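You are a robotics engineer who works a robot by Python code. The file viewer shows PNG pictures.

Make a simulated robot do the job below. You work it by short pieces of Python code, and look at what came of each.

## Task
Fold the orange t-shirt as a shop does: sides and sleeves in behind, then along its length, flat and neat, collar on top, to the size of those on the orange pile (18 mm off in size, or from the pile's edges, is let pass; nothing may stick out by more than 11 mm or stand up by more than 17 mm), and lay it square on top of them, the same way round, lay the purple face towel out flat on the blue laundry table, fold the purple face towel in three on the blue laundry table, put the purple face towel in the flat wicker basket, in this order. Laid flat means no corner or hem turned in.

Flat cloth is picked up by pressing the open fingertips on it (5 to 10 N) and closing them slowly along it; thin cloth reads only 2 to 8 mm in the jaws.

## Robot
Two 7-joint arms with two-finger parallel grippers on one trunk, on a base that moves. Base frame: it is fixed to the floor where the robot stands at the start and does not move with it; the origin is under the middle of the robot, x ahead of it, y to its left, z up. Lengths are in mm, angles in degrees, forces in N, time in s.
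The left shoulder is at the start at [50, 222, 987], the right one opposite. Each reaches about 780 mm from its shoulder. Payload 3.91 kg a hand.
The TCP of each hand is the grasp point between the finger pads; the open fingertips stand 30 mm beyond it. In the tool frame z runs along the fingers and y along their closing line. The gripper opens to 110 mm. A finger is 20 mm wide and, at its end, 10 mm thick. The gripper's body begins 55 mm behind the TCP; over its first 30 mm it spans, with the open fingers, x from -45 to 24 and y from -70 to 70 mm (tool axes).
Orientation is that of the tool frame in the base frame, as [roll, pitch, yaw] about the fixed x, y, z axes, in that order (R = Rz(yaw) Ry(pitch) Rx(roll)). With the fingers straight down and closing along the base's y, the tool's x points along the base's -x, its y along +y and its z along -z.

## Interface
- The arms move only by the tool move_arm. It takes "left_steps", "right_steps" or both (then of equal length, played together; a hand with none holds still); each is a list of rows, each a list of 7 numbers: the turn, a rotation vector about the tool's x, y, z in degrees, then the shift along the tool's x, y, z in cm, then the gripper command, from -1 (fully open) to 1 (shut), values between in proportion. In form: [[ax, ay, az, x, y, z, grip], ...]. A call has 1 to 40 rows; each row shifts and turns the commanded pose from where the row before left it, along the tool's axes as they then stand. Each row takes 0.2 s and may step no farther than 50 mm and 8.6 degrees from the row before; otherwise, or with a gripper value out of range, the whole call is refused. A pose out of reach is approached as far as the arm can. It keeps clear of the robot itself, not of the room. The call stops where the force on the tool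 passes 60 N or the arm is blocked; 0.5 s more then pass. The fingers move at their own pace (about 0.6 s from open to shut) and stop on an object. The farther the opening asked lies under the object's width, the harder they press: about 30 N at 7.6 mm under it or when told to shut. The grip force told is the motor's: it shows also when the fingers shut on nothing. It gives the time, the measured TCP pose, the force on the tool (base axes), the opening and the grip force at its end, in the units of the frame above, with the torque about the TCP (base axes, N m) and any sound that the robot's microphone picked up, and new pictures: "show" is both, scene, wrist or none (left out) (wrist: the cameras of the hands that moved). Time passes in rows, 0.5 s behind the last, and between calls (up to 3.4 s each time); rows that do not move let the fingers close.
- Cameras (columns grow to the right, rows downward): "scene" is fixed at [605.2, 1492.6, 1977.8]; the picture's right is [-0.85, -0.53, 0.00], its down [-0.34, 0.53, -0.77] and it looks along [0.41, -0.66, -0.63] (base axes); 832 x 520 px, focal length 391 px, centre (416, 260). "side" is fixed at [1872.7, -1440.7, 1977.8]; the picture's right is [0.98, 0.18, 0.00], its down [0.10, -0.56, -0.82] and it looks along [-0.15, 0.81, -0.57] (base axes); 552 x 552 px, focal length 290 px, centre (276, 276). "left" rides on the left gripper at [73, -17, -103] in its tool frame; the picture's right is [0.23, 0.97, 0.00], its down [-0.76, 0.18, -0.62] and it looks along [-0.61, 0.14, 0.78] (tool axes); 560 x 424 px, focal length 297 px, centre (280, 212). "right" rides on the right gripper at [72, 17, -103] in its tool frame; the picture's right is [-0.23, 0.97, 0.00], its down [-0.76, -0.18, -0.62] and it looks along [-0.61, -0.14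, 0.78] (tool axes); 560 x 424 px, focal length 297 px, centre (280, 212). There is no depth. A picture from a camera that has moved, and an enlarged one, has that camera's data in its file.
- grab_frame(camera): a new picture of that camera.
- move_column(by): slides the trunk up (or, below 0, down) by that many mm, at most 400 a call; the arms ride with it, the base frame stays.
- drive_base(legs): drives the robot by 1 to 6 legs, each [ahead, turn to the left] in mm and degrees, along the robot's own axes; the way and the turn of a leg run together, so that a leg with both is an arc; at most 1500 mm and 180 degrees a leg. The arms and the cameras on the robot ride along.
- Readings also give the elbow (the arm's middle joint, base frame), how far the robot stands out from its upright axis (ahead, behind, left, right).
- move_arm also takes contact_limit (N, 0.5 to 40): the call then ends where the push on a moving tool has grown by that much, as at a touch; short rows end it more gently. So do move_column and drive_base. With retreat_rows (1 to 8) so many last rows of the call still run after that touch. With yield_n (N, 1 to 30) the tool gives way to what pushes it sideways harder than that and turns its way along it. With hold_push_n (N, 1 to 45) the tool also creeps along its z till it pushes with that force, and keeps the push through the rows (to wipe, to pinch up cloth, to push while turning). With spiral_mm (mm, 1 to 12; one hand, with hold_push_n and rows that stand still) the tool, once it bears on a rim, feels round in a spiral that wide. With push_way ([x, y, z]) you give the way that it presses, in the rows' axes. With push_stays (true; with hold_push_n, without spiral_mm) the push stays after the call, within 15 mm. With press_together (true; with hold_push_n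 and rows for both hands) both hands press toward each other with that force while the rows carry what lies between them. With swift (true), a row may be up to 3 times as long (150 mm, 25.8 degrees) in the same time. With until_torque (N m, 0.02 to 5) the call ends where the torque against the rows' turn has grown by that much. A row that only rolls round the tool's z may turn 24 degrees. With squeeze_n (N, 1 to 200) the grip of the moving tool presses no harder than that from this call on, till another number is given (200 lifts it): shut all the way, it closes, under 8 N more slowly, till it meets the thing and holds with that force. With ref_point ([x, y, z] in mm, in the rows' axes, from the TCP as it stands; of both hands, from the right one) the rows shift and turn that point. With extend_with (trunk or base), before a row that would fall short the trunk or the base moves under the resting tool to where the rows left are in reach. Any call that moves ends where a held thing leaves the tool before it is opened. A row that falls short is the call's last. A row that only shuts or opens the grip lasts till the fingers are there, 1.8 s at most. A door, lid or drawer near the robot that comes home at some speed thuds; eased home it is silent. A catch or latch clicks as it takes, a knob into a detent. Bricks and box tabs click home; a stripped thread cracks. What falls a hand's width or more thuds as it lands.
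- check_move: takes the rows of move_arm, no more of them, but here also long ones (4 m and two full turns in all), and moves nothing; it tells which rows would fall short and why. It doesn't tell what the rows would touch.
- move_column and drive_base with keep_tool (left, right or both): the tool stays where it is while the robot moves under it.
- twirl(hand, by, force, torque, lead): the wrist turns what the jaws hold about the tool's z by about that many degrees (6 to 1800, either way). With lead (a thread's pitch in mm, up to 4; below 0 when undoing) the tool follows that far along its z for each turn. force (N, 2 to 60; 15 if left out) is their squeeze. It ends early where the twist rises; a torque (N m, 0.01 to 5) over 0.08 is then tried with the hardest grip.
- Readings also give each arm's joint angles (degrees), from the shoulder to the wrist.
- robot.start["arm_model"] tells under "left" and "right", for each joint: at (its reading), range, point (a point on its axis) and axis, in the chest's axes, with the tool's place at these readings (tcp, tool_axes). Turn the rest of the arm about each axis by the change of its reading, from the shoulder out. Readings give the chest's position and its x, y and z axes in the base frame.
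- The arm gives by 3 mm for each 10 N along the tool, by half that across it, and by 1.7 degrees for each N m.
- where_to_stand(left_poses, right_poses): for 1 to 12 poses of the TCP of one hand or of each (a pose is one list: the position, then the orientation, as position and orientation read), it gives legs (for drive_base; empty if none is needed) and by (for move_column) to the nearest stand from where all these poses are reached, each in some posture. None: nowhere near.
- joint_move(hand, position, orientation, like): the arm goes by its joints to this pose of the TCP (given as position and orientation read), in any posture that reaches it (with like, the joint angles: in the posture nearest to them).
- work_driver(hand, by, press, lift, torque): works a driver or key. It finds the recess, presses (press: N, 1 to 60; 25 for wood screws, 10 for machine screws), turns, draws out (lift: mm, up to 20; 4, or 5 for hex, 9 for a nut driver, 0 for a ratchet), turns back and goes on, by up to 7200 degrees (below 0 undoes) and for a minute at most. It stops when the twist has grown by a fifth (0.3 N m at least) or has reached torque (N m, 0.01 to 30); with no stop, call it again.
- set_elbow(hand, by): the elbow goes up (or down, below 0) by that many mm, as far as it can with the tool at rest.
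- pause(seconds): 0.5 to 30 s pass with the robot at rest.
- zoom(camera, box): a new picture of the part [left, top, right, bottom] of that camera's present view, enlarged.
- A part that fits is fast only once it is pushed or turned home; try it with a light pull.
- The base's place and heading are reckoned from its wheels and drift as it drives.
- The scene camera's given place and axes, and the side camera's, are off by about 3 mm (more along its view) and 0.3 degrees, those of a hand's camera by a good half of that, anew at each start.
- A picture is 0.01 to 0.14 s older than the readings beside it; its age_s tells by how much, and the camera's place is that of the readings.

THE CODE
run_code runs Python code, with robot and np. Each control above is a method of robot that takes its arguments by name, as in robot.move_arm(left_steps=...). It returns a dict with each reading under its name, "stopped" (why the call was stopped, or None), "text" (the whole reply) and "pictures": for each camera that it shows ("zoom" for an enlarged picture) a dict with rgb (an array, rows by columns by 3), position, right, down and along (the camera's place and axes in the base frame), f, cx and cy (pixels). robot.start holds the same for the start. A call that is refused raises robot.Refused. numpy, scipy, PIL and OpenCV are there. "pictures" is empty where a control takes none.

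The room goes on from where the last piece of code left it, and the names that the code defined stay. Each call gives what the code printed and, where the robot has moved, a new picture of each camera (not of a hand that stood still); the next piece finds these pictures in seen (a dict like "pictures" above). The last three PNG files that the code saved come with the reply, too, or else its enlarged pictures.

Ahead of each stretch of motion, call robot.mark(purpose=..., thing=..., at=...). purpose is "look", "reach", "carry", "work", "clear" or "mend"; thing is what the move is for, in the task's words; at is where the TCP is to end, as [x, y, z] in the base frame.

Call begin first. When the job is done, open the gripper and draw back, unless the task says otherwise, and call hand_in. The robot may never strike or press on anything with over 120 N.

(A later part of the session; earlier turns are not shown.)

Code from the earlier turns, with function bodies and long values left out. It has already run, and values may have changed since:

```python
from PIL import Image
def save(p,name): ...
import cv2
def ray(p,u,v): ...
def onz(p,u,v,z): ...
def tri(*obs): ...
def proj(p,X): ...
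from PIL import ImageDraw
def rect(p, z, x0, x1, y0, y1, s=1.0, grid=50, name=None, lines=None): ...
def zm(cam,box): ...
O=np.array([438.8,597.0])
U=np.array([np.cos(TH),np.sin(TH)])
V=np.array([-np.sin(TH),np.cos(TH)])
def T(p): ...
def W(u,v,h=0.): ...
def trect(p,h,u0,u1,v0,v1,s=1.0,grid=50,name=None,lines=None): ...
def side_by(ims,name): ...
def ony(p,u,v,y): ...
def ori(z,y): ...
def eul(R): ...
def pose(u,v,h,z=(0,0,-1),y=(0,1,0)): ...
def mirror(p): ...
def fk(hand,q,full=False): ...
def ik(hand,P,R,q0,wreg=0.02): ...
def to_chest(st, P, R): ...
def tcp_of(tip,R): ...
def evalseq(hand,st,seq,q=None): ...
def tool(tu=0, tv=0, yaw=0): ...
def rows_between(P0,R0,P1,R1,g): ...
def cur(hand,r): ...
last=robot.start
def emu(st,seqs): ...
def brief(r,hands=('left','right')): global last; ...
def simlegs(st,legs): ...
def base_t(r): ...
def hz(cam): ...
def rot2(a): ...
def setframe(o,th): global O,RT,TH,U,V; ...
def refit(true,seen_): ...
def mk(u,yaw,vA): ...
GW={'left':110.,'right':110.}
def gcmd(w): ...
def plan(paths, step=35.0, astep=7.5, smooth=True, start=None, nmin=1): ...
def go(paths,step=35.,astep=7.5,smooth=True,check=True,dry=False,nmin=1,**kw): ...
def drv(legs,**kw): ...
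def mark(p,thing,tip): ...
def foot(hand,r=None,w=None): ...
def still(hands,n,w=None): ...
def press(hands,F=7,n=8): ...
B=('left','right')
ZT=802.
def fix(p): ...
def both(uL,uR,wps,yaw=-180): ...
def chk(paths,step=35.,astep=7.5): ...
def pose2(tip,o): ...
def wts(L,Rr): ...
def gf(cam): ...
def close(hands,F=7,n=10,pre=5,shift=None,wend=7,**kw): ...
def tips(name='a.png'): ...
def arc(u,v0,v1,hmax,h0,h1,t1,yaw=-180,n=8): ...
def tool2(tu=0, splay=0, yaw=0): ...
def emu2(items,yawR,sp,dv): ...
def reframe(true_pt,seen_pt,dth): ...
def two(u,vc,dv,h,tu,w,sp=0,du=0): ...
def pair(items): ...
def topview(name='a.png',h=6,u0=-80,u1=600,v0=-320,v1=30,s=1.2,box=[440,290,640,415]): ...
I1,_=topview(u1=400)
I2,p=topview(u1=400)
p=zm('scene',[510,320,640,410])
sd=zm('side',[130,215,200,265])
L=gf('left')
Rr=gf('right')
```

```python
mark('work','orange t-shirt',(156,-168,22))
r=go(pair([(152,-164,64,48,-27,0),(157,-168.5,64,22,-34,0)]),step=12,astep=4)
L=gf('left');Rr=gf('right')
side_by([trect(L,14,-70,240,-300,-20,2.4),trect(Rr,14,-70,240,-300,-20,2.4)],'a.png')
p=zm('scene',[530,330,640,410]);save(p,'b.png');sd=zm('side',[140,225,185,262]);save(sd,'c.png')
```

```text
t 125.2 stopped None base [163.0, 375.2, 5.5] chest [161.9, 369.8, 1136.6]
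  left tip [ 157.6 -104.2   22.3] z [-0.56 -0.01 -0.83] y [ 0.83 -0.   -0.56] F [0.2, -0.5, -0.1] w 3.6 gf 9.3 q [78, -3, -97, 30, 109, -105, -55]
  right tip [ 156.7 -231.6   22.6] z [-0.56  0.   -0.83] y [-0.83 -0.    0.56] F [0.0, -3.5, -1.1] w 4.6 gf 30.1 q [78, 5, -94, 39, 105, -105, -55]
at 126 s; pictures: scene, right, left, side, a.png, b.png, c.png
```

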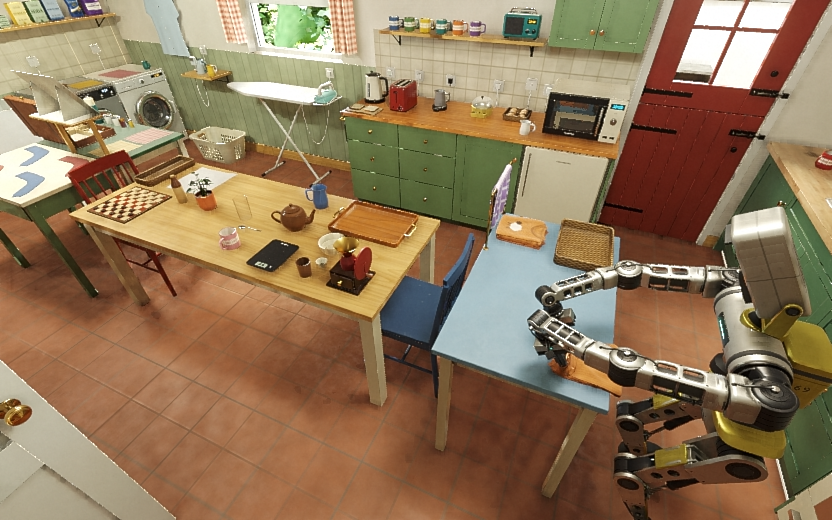

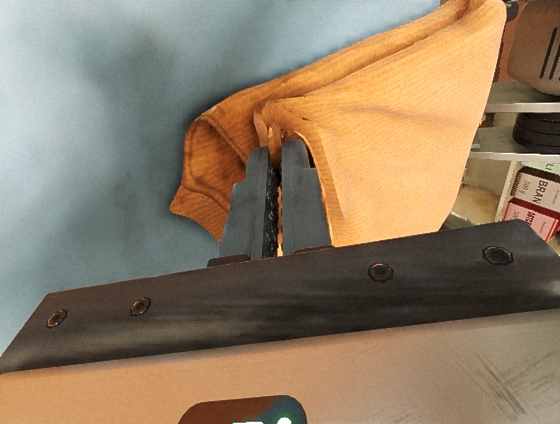

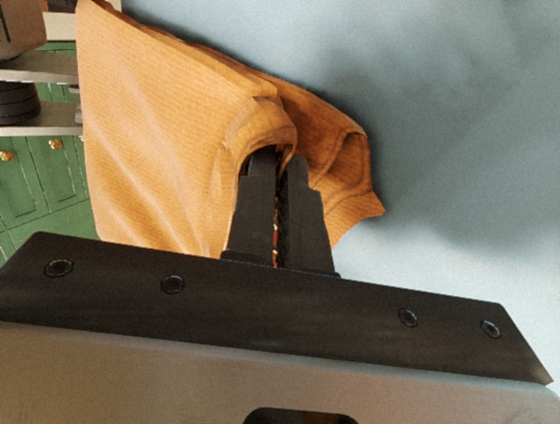

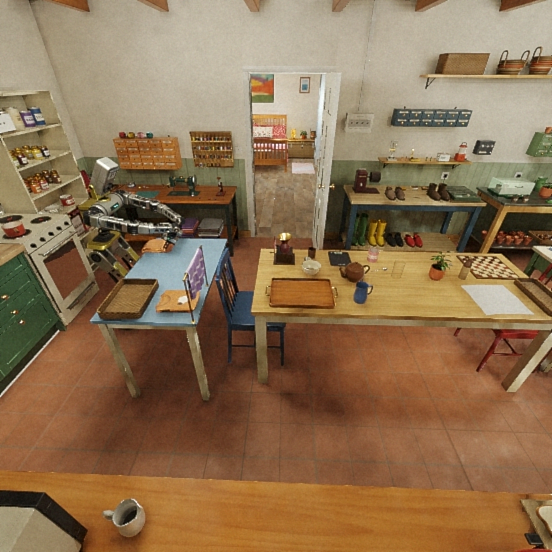

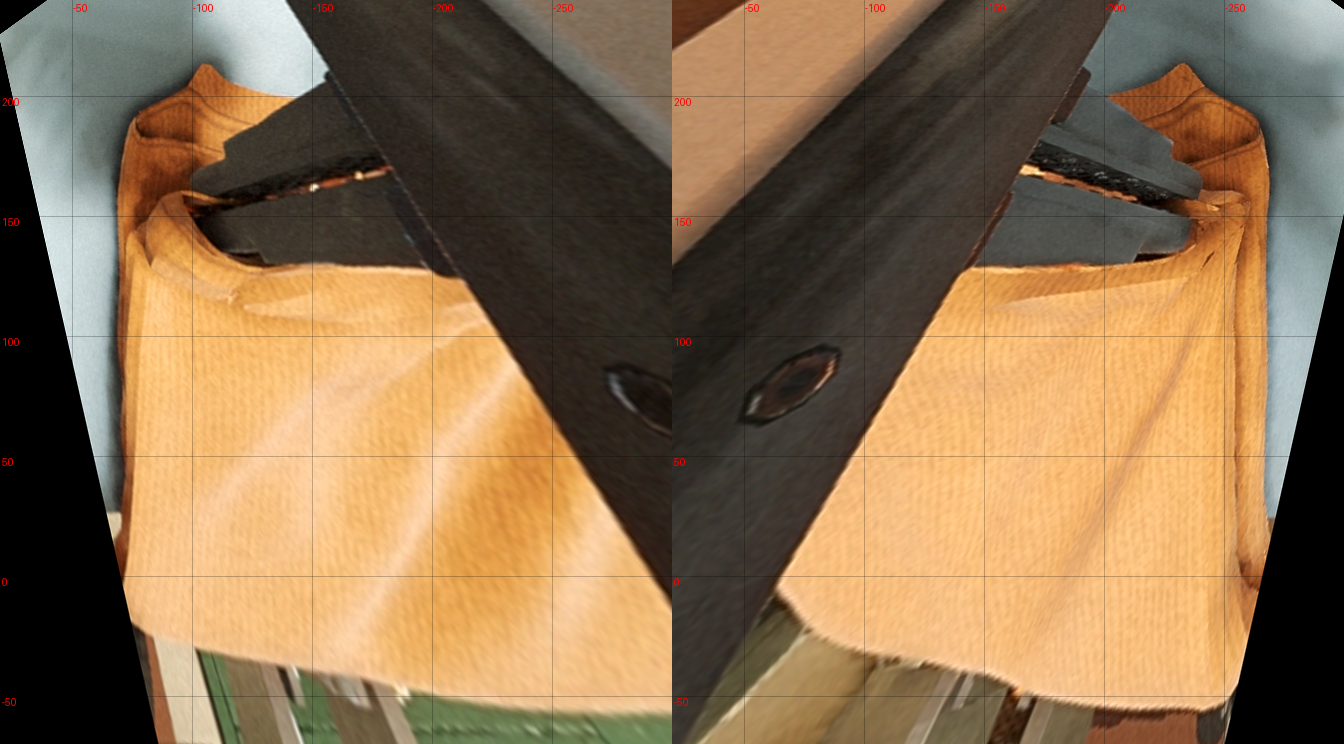

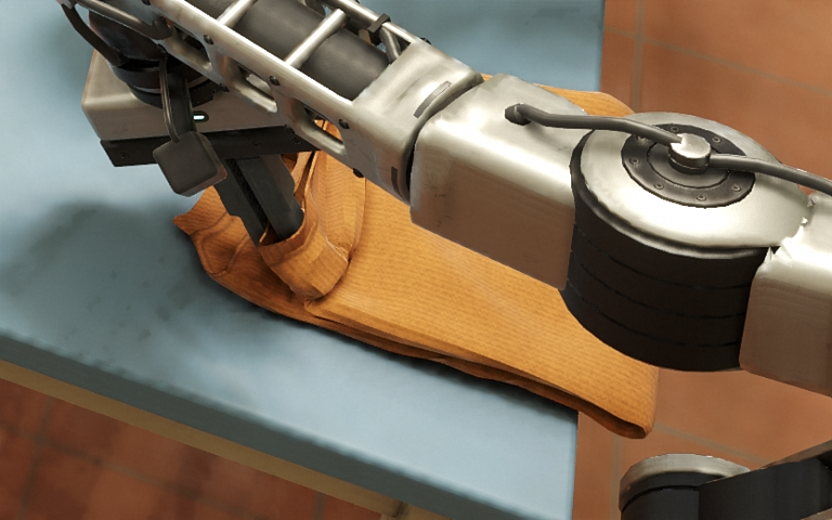

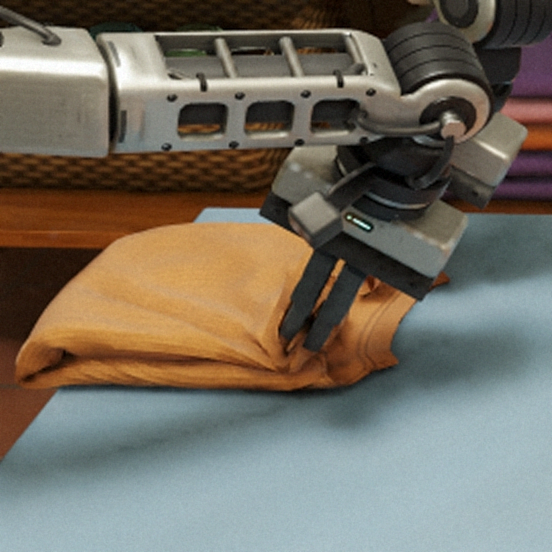

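```python
mark('clear','orange t-shirt',(180,-168,110))
r=go(pair([(160,-168.5,64,23,-33,15),(178,-168.5,64,40,-27,17),(196,-168.5,64,70,-16,20),(150,-168.5,72,140,0,40)]),step=14,astep=5)
L=gf('left');Rr=gf('right')
side_by([trect(L,18,-70,240,-300,-20,2.4),trect(Rr,18,-70,240,-300,-20,2.4)],'a.png')
p=zm('scene',[530,330,640,410]);save(p,'b.png');sd=zm('side',[140,225,185,262]);save(sd,'c.png')
```

```text
t 128.4 stopped None base [163.1, 375.2, 5.5] chest [162.3, 369.8, 1137.1]
  left tip [150.7 -97.4 139.8] z [-0.    0.01 -1.  ] y [ 1.  0. -0.] F [0.3, -0.5, -0.2] w 39.6 gf 0.1 q [98, 21, -96, 91, 98, -87, -20]
  right tip [ 150.8 -241.3  139.9] z [-0.01  0.   -1.  ] y [-1.    0.    0.01] F [3.9, -2.7, -2.0] w 39.8 gf 0.0 q [95, 29, -92, 95, 95, -90, -25]
at 128 s; pictures: scene, right, left, side, a.png, b.png, c.png
```

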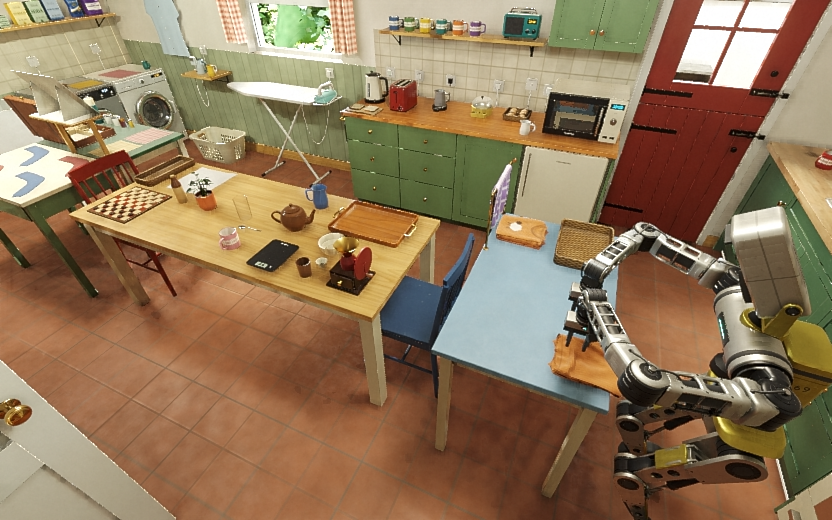

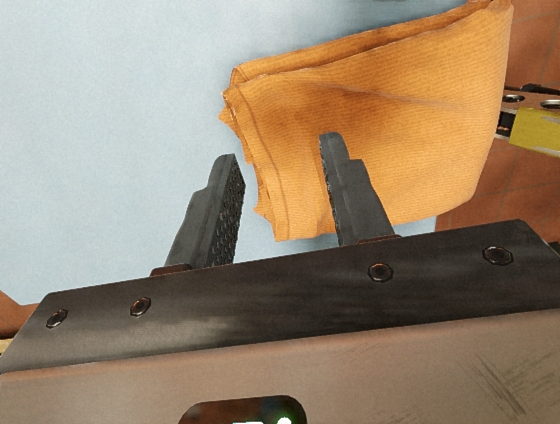

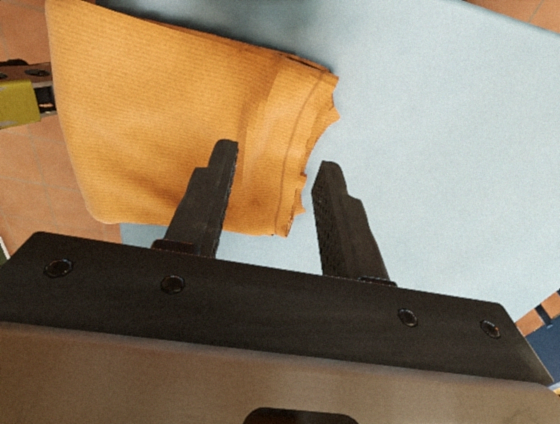

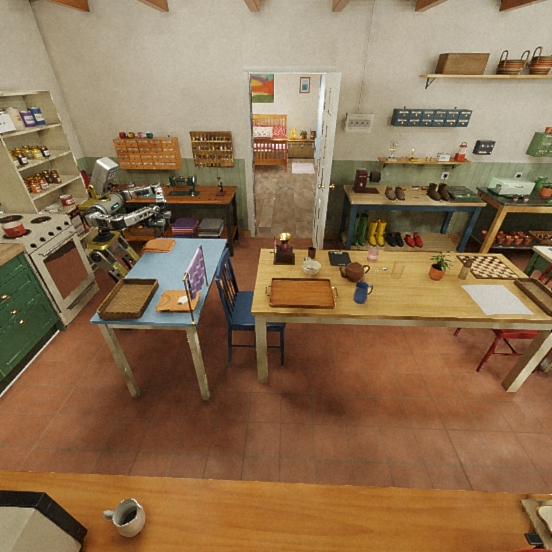

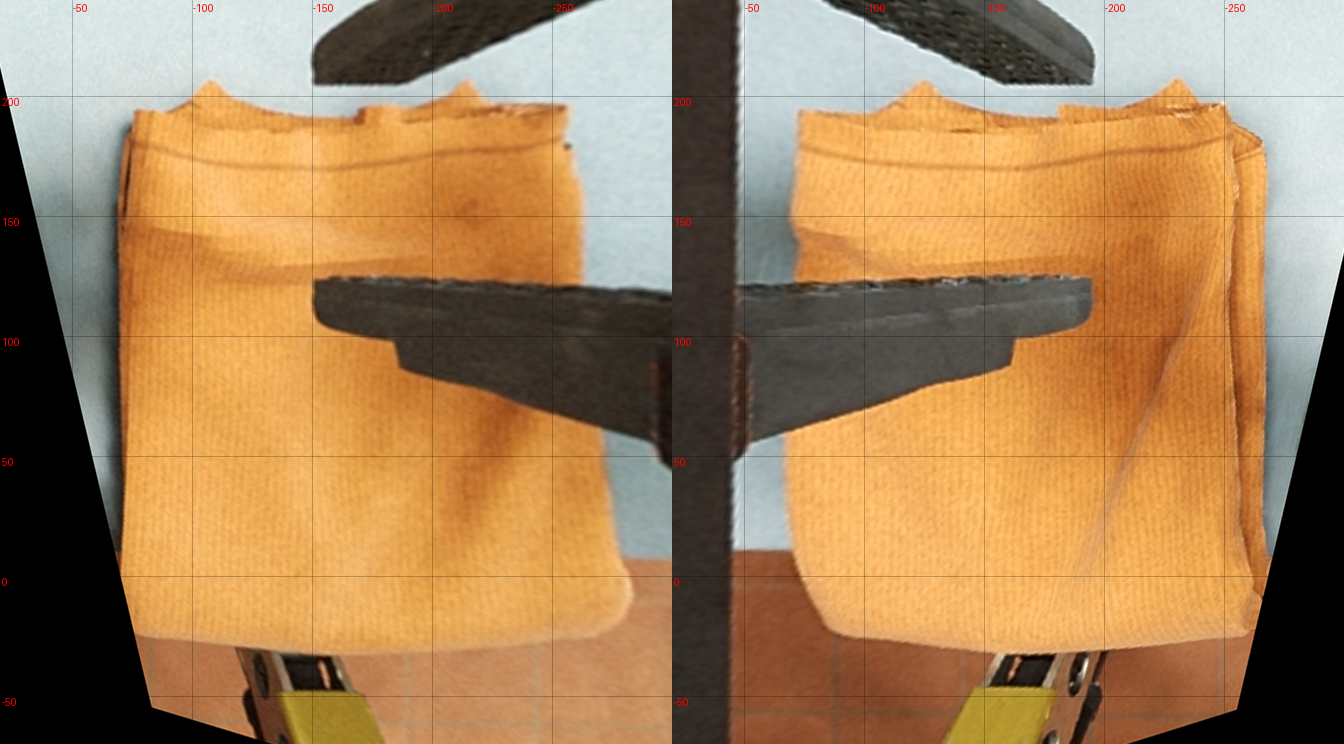

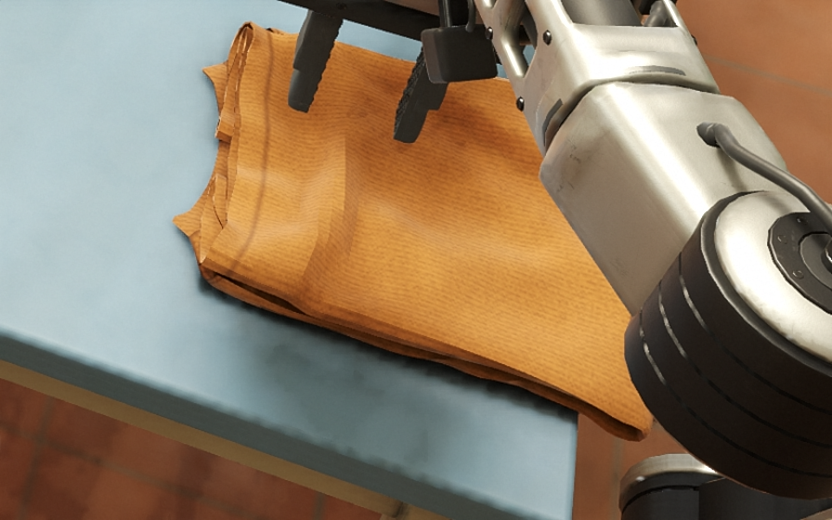

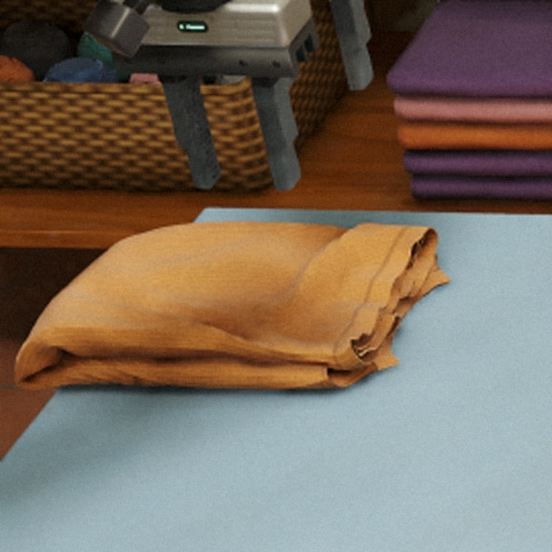

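```python
from scipy import ndimage as ndi
def warp(p,h,u0,u1,v0,v1,s):
    return np.asarray(trect(p,h,u0,u1,v0,v1,s,grid=0)).astype(np.float32)
def sweep(pa,pb,u0,u1,v0,v1,hs,s=1.5,sig=9,hp=4):
    sc=[]
    for h in hs:
        A=np.log(warp(pa,h,u0,u1,v0,v1,s)[...,:2].mean(-1)+10);Bm=np.log(warp(pb,h,u0,u1,v0,v1,s)[...,:2].mean(-1)+10)
        A=np.clip(A-ndi.gaussian_filter(A,hp),-.06,.06);Bm=np.clip(Bm-ndi.gaussian_filter(Bm,hp),-.06,.06)
        g=lambda x:ndi.gaussian_filter(x,sig)
        sc.append(g(A*Bm)/np.sqrt(g(A*A)*g(Bm*Bm)+1e-10))
    sc=np.array(sc);return np.array(hs)[sc.argmax(0)],sc.max(0)
def showh(H,C,u0,u1,v0,v1,s,lo,hi,thr=.3,stp=20):
    im=cv2.applyColorMap(np.clip((H-lo)/(hi-lo)*255,0,255).astype(np.uint8),cv2.COLORMAP_JET)[...,::-1].copy();im[C<thr]=0
    I=Image.fromarray(im).resize((int((v1-v0)*3),int((u1-u0)*3)));d=ImageDraw.Draw(I)
    for u in np.arange(u0+10,u1,stp):
        for v in np.arange(v0+10,v1,stp):
            i,j=int((u1-u)*s),int((v1-v)*s)
            if C[i,j]>thr: d.text(((v1-v)*3-5,(u1-u)*3-5),'%d'%H[i,j],fill=(255,255,255),stroke_width=1,stroke_fill=(0,0,0))
    return I
La=zm('left',[30,0,360,250]);Ra=zm('right',[200,0,530,250])
H,C=sweep(La,Ra,-50,220,-290,-50,np.arange(0,70,.5),s=2,sig=10,hp=5)
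side_by([showh(H,C,-50,220,-290,-50,2,0,60,.2),trect(La,25,-50,220,-290,-50,3)],'a.png')
```

```text
at 128 s; pictures: a.png
```

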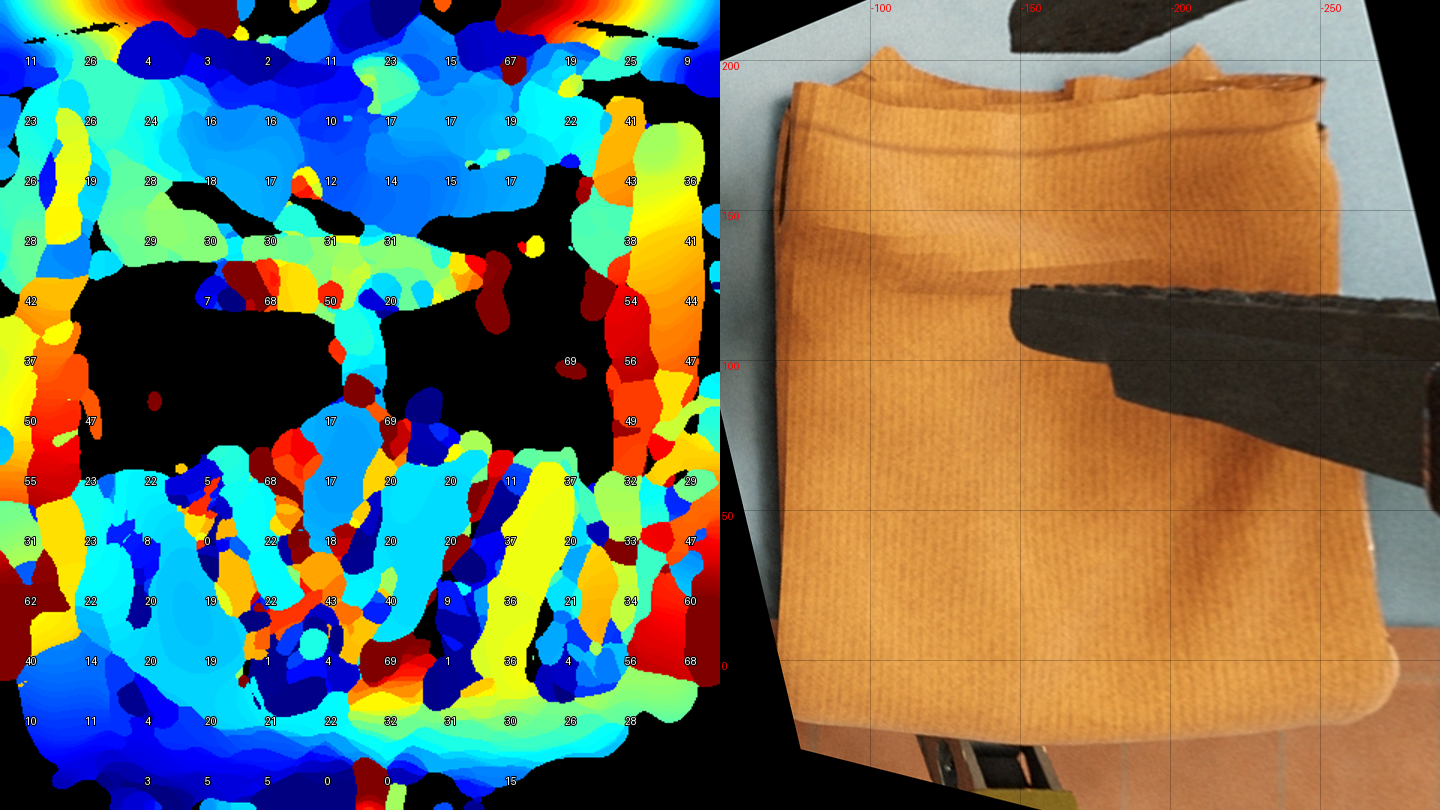

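```python
mark('reach','orange t-shirt',(-35,-168,-25))
drv([[-150,0]])
path=pair([(-45,-168,68,95,35,60),(-72,-168,64,35,72,76),(-62,-168,64,6,90,76)])
go(pair([(-45,-168,68,95,35,60),(-72,-168,64,35,72,76),(-62,-168,64,6,90,76),(-4,-168,64,4,90,76),(10,-168,64,60,80,0),(50,-168,64,180,55,0),(100,-168,64,330,25,0)]),dry=True)
r=go(path,step=30)
sd=zm('side',[120,225,185,275]);save(sd,'c.png');p=zm('scene',[560,330,680,420]);save(p,'b.png')
```

```text
t 130.0 stopped None base [11.3, 355.9, 5.0] chest [10.9, 355.1, 1137.1]
table base [-454.  -143.1   -0.9] []
24 rows; every row is in reach
t 134.9 stopped None base [10.1, 352.8, 5.5] chest [10.7, 355.1, 1137.8]
  left tip [ -62.6 -104.5    5.9] z [ 1. -0.  0.] y [-0.  0.  1.] F [0.4, 0.4, -1.6] w 74.8 gf 0.1 q [20, 23, -90, 103, -70, -86, 10]
  right tip [ -62.2 -231.8    5.7] z [ 1. -0.  0.] y [ 0. -0. -1.] F [-1.0, -3.2, 3.6] w 74.8 gf 0.1 q [56, 18, -133, 108, -41, -115, 33]
at 135 s; pictures: scene, right, left, side, c.png, b.png
```

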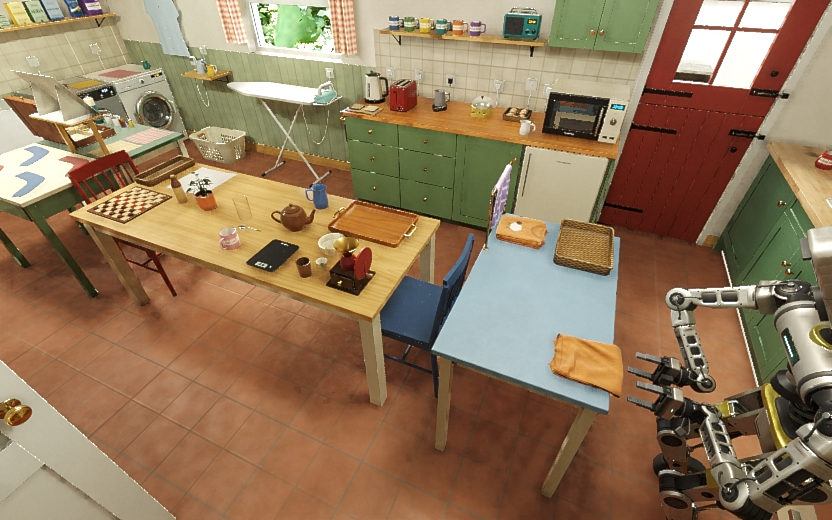

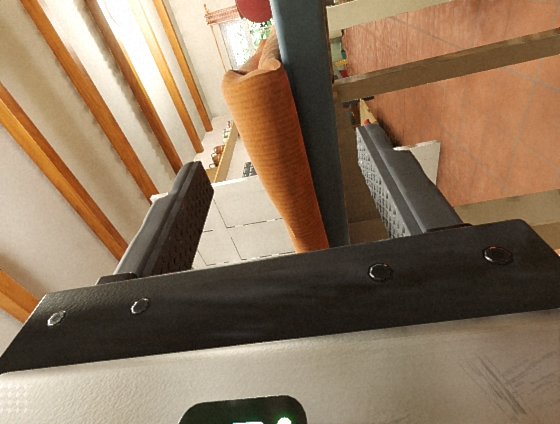

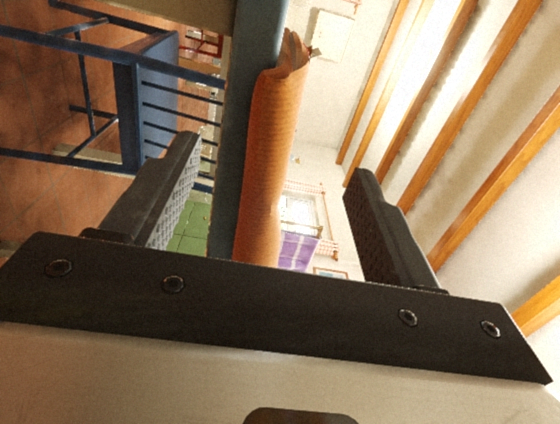

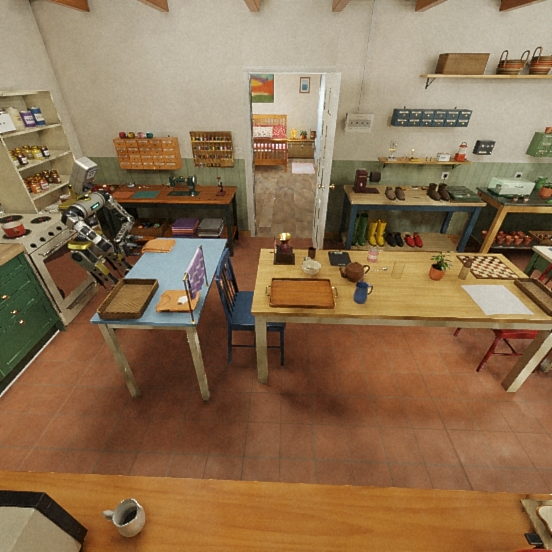

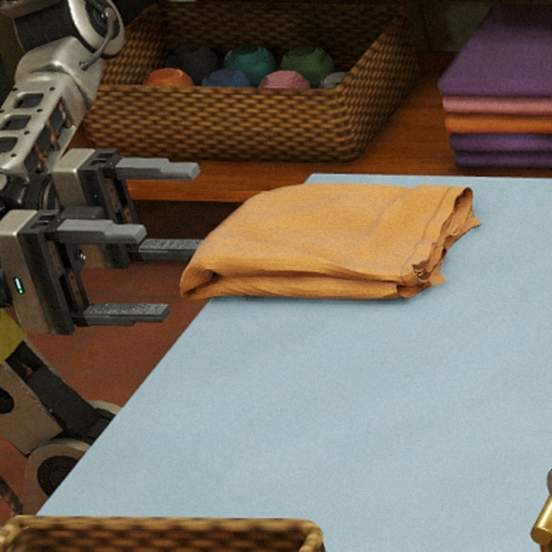

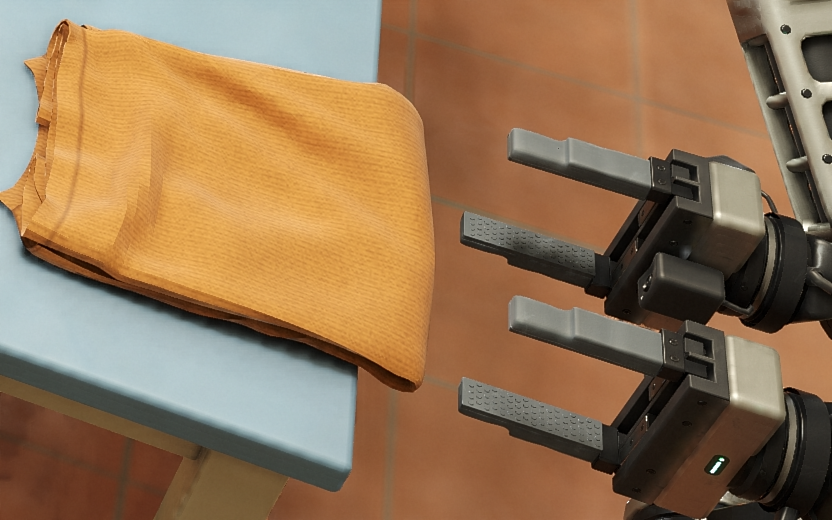

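```python
pf=fix(p)
for n,q,h in[('Lup',(511,315),5.9+47),('Llow',(461,391),5.9-37.4),('Rup',(511,143),5.7+47),('Rlow',(463,226),5.7-37.4),('edge',(357,380),0),('edge2',(379,60),0),('noseA',(423,380),5),('noseMid',(435,250),10),('noseB',(424,135),15),('cornerA',(414,392),0)]:
    print(n,T(onz(pf,*q,ZT+h)))
L=gf('left');Rr=gf('right')
def onv(p,a,b,v):
    o,d=ray(p,a,b);return T(o+d*(v-(o[:2]-O)@V)/(d[:2]@V))
def onu(p,a,b,u):
    o,d=ray(p,a,b);return T(o+d*(u-(o[:2]-O)@U)/(d[:2]@U))
print(onu(L,263,72,-32),onu(L,306,60,-20),onu(Rr,283,70,-32),onu(Rr,223,80,-25))
```

```text
Lup [-65.  -94.8  52.9]
Llow [-65.6 -99.7 -31.5]
Rup [ -64.6 -223.7   52.7]
Rlow [ -64.6 -224.3  -31.7]
edge [ -1.3 -58.    0. ]
edge2 [  -2.4 -312.4    0. ]
noseA [-34.5 -69.3   5. ]
noseMid [ -37.  -161.5   10. ]
noseB [ -27.  -245.1   15. ]
cornerA [-31.5 -63.    0. ]
[-32.  -72.1 -11.5] [-20.  -63.9   9.9] [ -32.  -267.1   -5.1] [ -25.  -267.9   28.1]
at 135 s; pictures: none, as the robot has not moved
```

```python
r=go(pair([(-20,-168,64,5,90,72),(-4,-168,64,4,90,66)]),step=15)
rows={h+'_steps':[[0,0,0,0,0,0,gcmd(w)] for w in (52,40,30,22,0,0)] for h in B}
r=robot.move_arm(**rows);GW.update(left=0.,right=0.);brief(r)
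p=zm('scene',[540,330,660,410]);save(p,'b.png')
```

```text
t 136.2 stopped None base [10.1, 352.8, 5.4] chest [10.8, 355.0, 1136.4]
  left tip [  -4.  -103.4    3.8] z [ 1.  0. -0.] y [ 0.   -0.01  1.  ] F [0.5, -0.7, -0.9] w 65.6 gf 0.1 q [25, 22, -86, 97, -64, -81, 11]
  right tip [  -4.  -232.4    3.4] z [ 1.  0. -0.] y [-0.    0.01 -1.  ] F [-1.7, -1.2, 0.1] w 66.0 gf 0.0 q [51, 25, -117, 102, -46, -98, 28]
t 138.8 stopped None base [10.1, 352.8, 5.4] chest [10.7, 355.0, 1136.4]
  left tip [  -4.  -103.4    3.9] z [ 1.  0. -0.] y [ 0.   -0.01  1.  ] F [0.6, -0.8, -0.8] w 7.6 gf 20.9 q [25, 22, -86, 97, -64, -80, 11]
  right tip [  -3.9 -232.     4.4] z [ 1.  0. -0.] y [-0.    0.01 -1.  ] F [-1.6, -1.3, 0.9] w 8.0 gf 23.4 q [51, 25, -117, 102, -46, -98, 28]
at 139 s; pictures: scene, right, left, side, b.png
```

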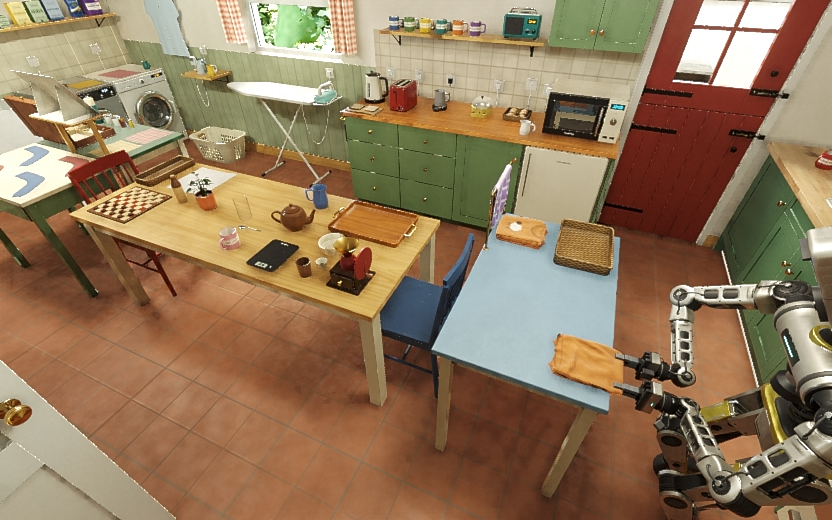

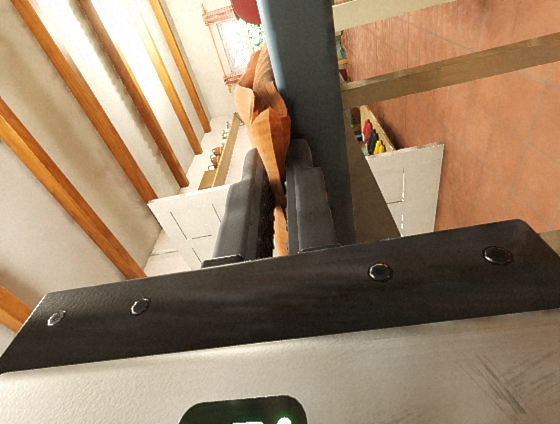

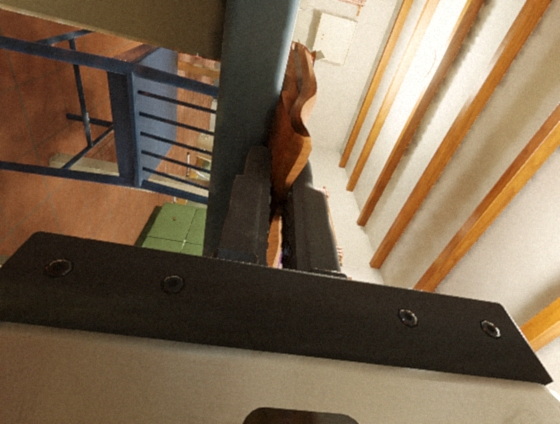

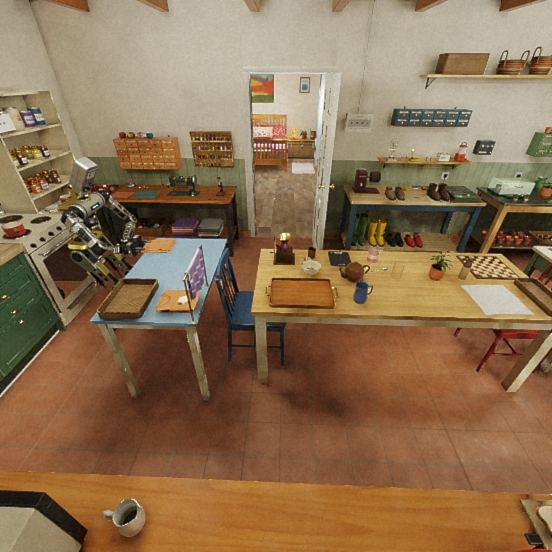

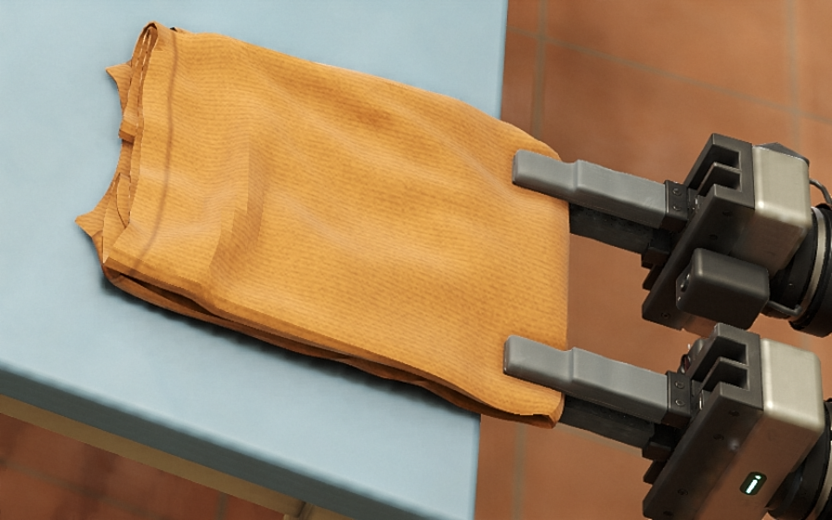

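```python
mark('carry','orange t-shirt',(545,-866,70))
r=go(pair([(-4,-168,64.3,30,86,0),(15,-168,64.3,120,62,0),(48,-168,64.3,215,36,0),(60,-168,64.3,305,20,0)]),step=18,astep=5)
sd=zm('side',[110,185,200,275]);p=zm('scene',[520,260,680,420])
side_by([Image.fromarray(p['rgb']),Image.fromarray(sd['rgb'])],'a.png')
```

```text
t 144.1 stopped None base [10.1, 352.8, 5.4] chest [10.8, 355.1, 1137.2]
  left tip [  61.2 -102.6  304.8] z [ 0.35 -0.   -0.94] y [0.94 0.   0.35] F [0.3, 0.8, -0.8] w 7.4 gf 20.5 q [92, 12, -57, 84, 66, -115, -28]
  right tip [  62.3 -231.8  304. ] z [ 0.34 -0.   -0.94] y [-0.94  0.   -0.34] F [2.1, -1.3, -1.1] w 8.0 gf 22.8 q [103, 23, -74, 87, 83, -103, -28]
at 144 s; pictures: scene, right, left, side, a.png
```

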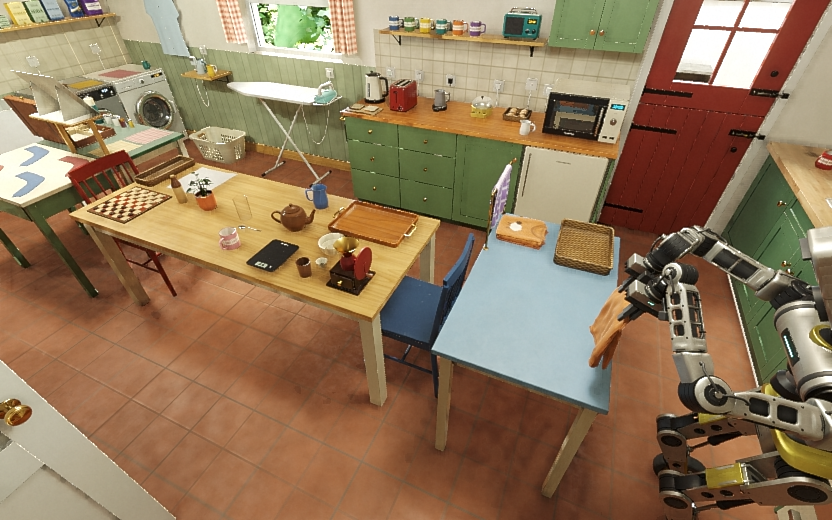

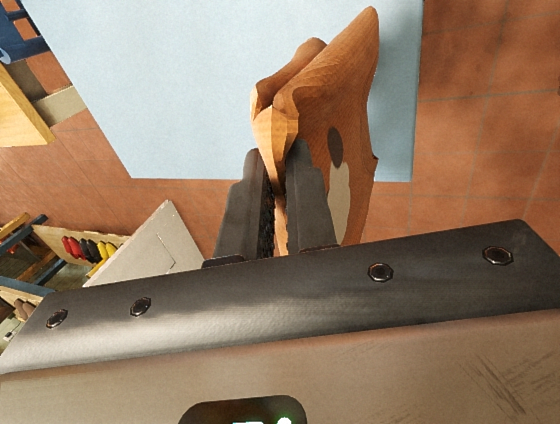

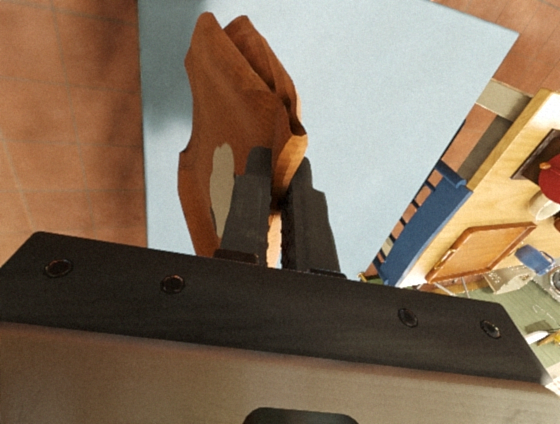

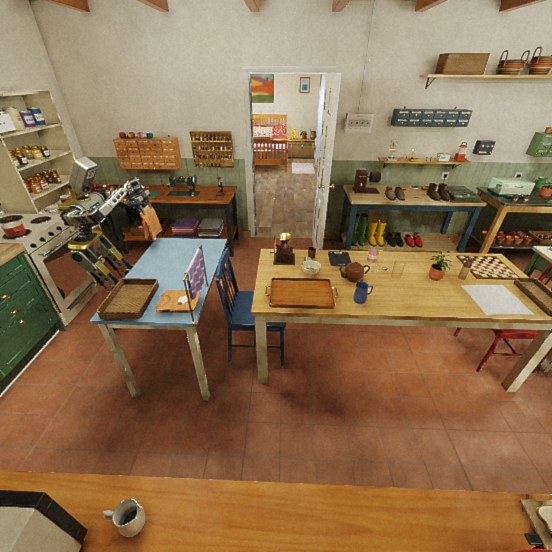

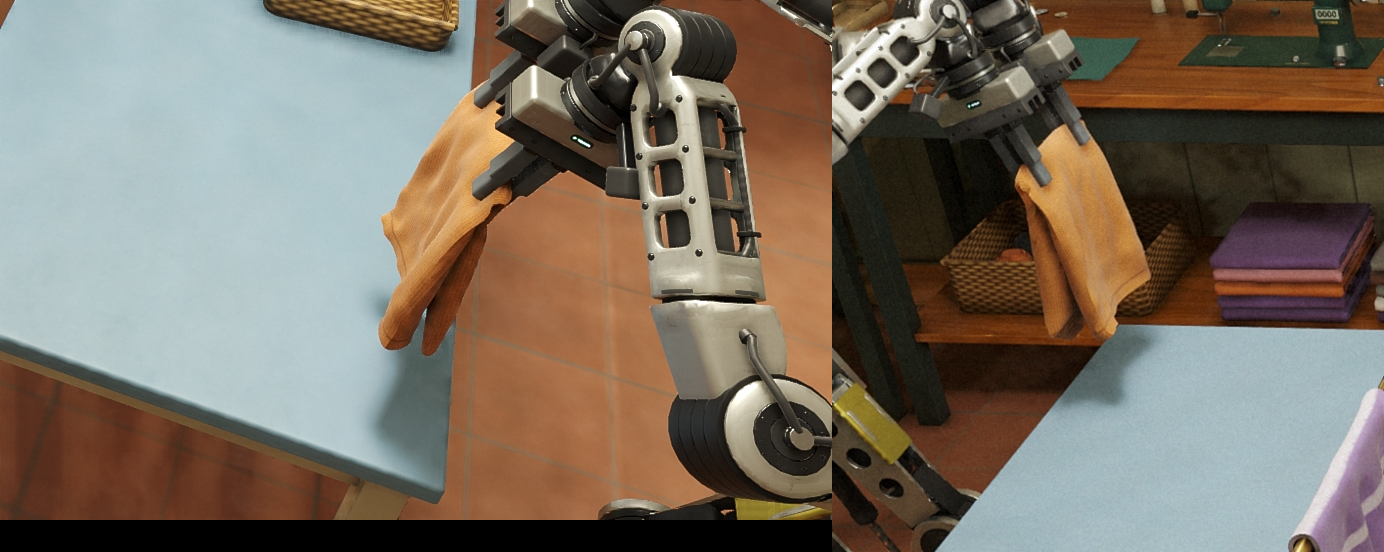

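```python
st=base_t(last);print(st)
legs=[[0,-89.6],[515,0],[314,90],[62,0]]
simlegs(st,legs)
drv(legs);brief(last)
sd=zm('side',[120,240,220,340]);p=zm('scene',[470,140,650,280])
side_by([Image.fromarray(p['rgb']),Image.fromarray(sd['rgb'])],'a.png')
```

```text
(np.float64(-455.5), np.float64(-146.1), np.float64(-0.4527220925747697))
-456 -146 -90.1
-456 -661 -90.1
-256 -861 -0.1
-194 -861 -0.1
t 156.6 stopped stopped in leg 4: the robot was blocked (the scanner: something stands in the base's way); the commanded pose is now the measured one base [298.9, -333.9, 3.3] chest [298.8, -335.2, 1137.2]
table base [-238.2 -858.6   -2.6] []
t 156.6 stopped stopped in leg 4: the robot was blocked (the scanner: something stands in the base's way); the commanded pose is now the measured one base [298.9, -333.9, 3.3] chest [298.8, -335.2, 1137.2]
  left tip [ 278.5 -836.8  304.9] z [ 0.34 -0.02 -0.94] y [ 0.94 -0.03  0.34] F [0.6, 0.5, -1.0] w 7.2 gf 20.6 q [92, 12, -57, 84, 66, -115, -28]
  right tip [ 275.3 -965.6  303.6] z [ 0.34 -0.01 -0.94] y [-0.94  0.03 -0.34] F [0.0, -0.6, -1.0] w 7.6 gf 21.5 q [102, 23, -74, 87, 83, -103, -29]
at 157 s; pictures: scene, right, left, side, a.png
```

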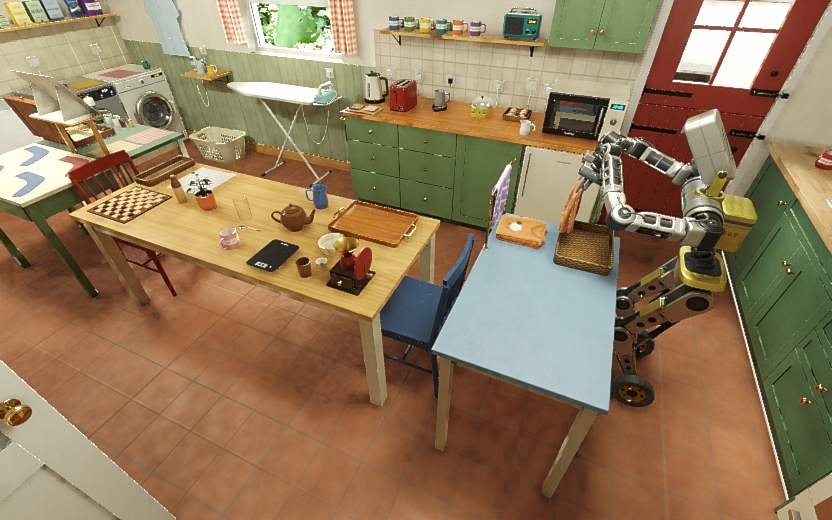

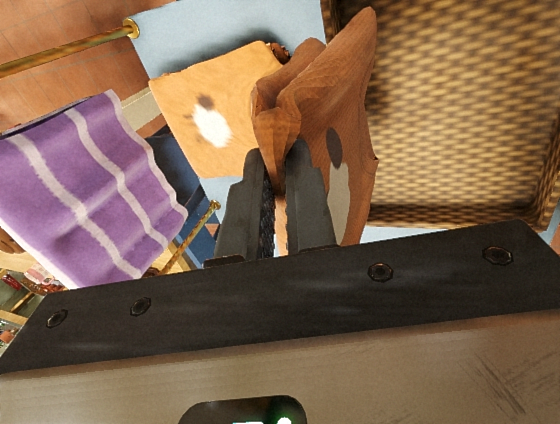

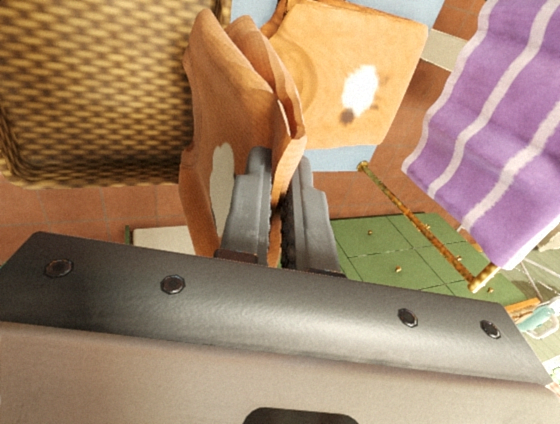

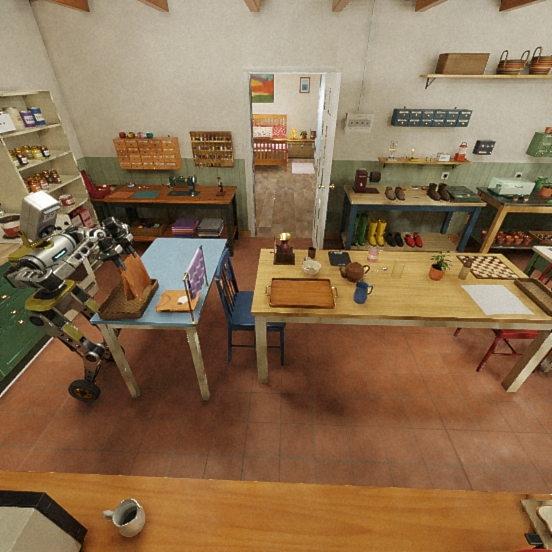

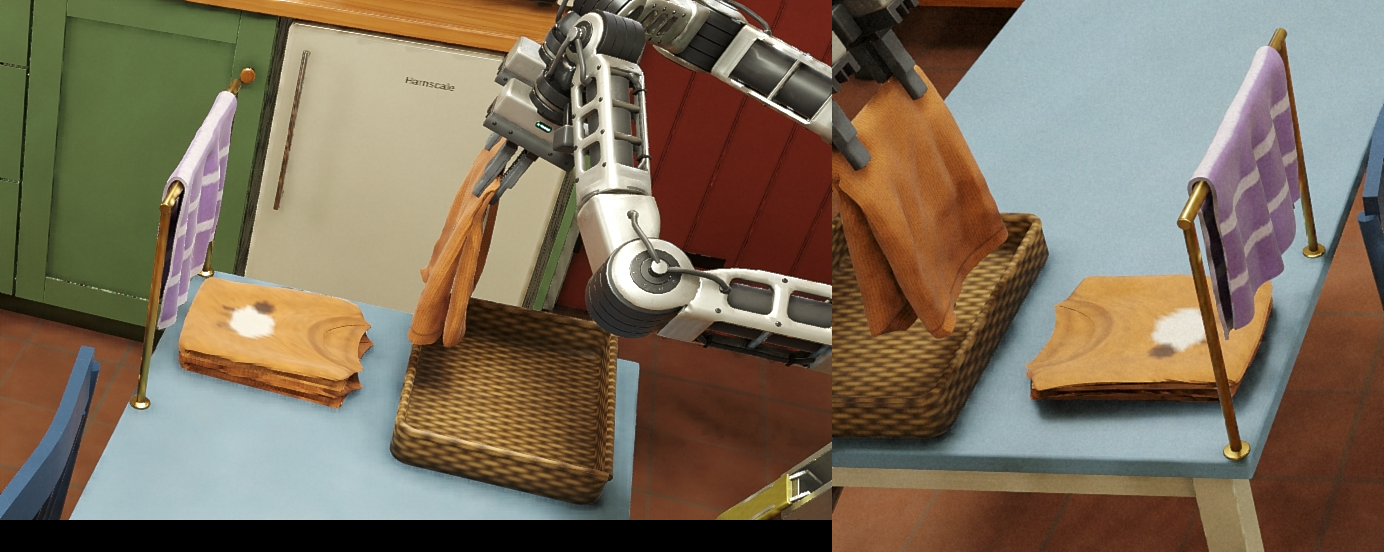

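```python
L=gf('left');Rr=gf('right')
x1=tri((L,363,166),(Rr,131,28));x2=tri((L,347,116),(Rr,205,102));print(T(x1[0]),x1[1],T(x2[0]),x2[1])
f2=T(onz(Rr,215,205,ZT+4));print(f2,T(onz(Rr,131,28,ZT+4)),T(onz(L,363,166,ZT+4)))
refit([(596.7,-1018.8),(491.6,-905.6),(598.7,-671.5)],[T(x1[0])[:2],T(x2[0])[:2],f2[:2]])
print(base_t(last));brief(last)
side_by([trect(L,34,250,640,-1060,-700,1.8),trect(Rr,34,250,640,-1060,-700,1.8)],'a.png')
```

```text
[  618.4 -1039.1    -2. ] [1.0, 1.0] [ 512.7 -922.    31.9] [0.2, 0.2]
[ 618.8 -692.1    4. ] [  611.3 -1039.1     4. ] [  614.1 -1035.7     4. ]
fit [471.13239004 527.68242454] 5.852010196675481 res [[0.9, -1.1], [-0.1, 2.7], [-0.7, -1.6]]
(np.float64(-259.2), np.float64(-839.5), np.float64(-2.5520101966754813))
t 156.6 stopped stopped in leg 4: the robot was blocked (the scanner: something stands in the base's way); the commanded pose is now the measured one base [298.9, -333.9, 3.3] chest [298.8, -335.2, 1137.2]
  left tip [ 257.5 -817.7  304.9] z [ 0.34 -0.02 -0.94] y [ 0.94 -0.03  0.34] F [0.6, 0.5, -1.0] w 7.2 gf 20.6 q [92, 12, -57, 84, 66, -115, -28]
  right tip [ 254.4 -946.5  303.6] z [ 0.34 -0.01 -0.94] y [-0.94  0.03 -0.34] F [0.0, -0.6, -1.0] w 7.6 gf 21.5 q [102, 23, -74, 87, 83, -103, -29]
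at 157 s; pictures: a.png
```

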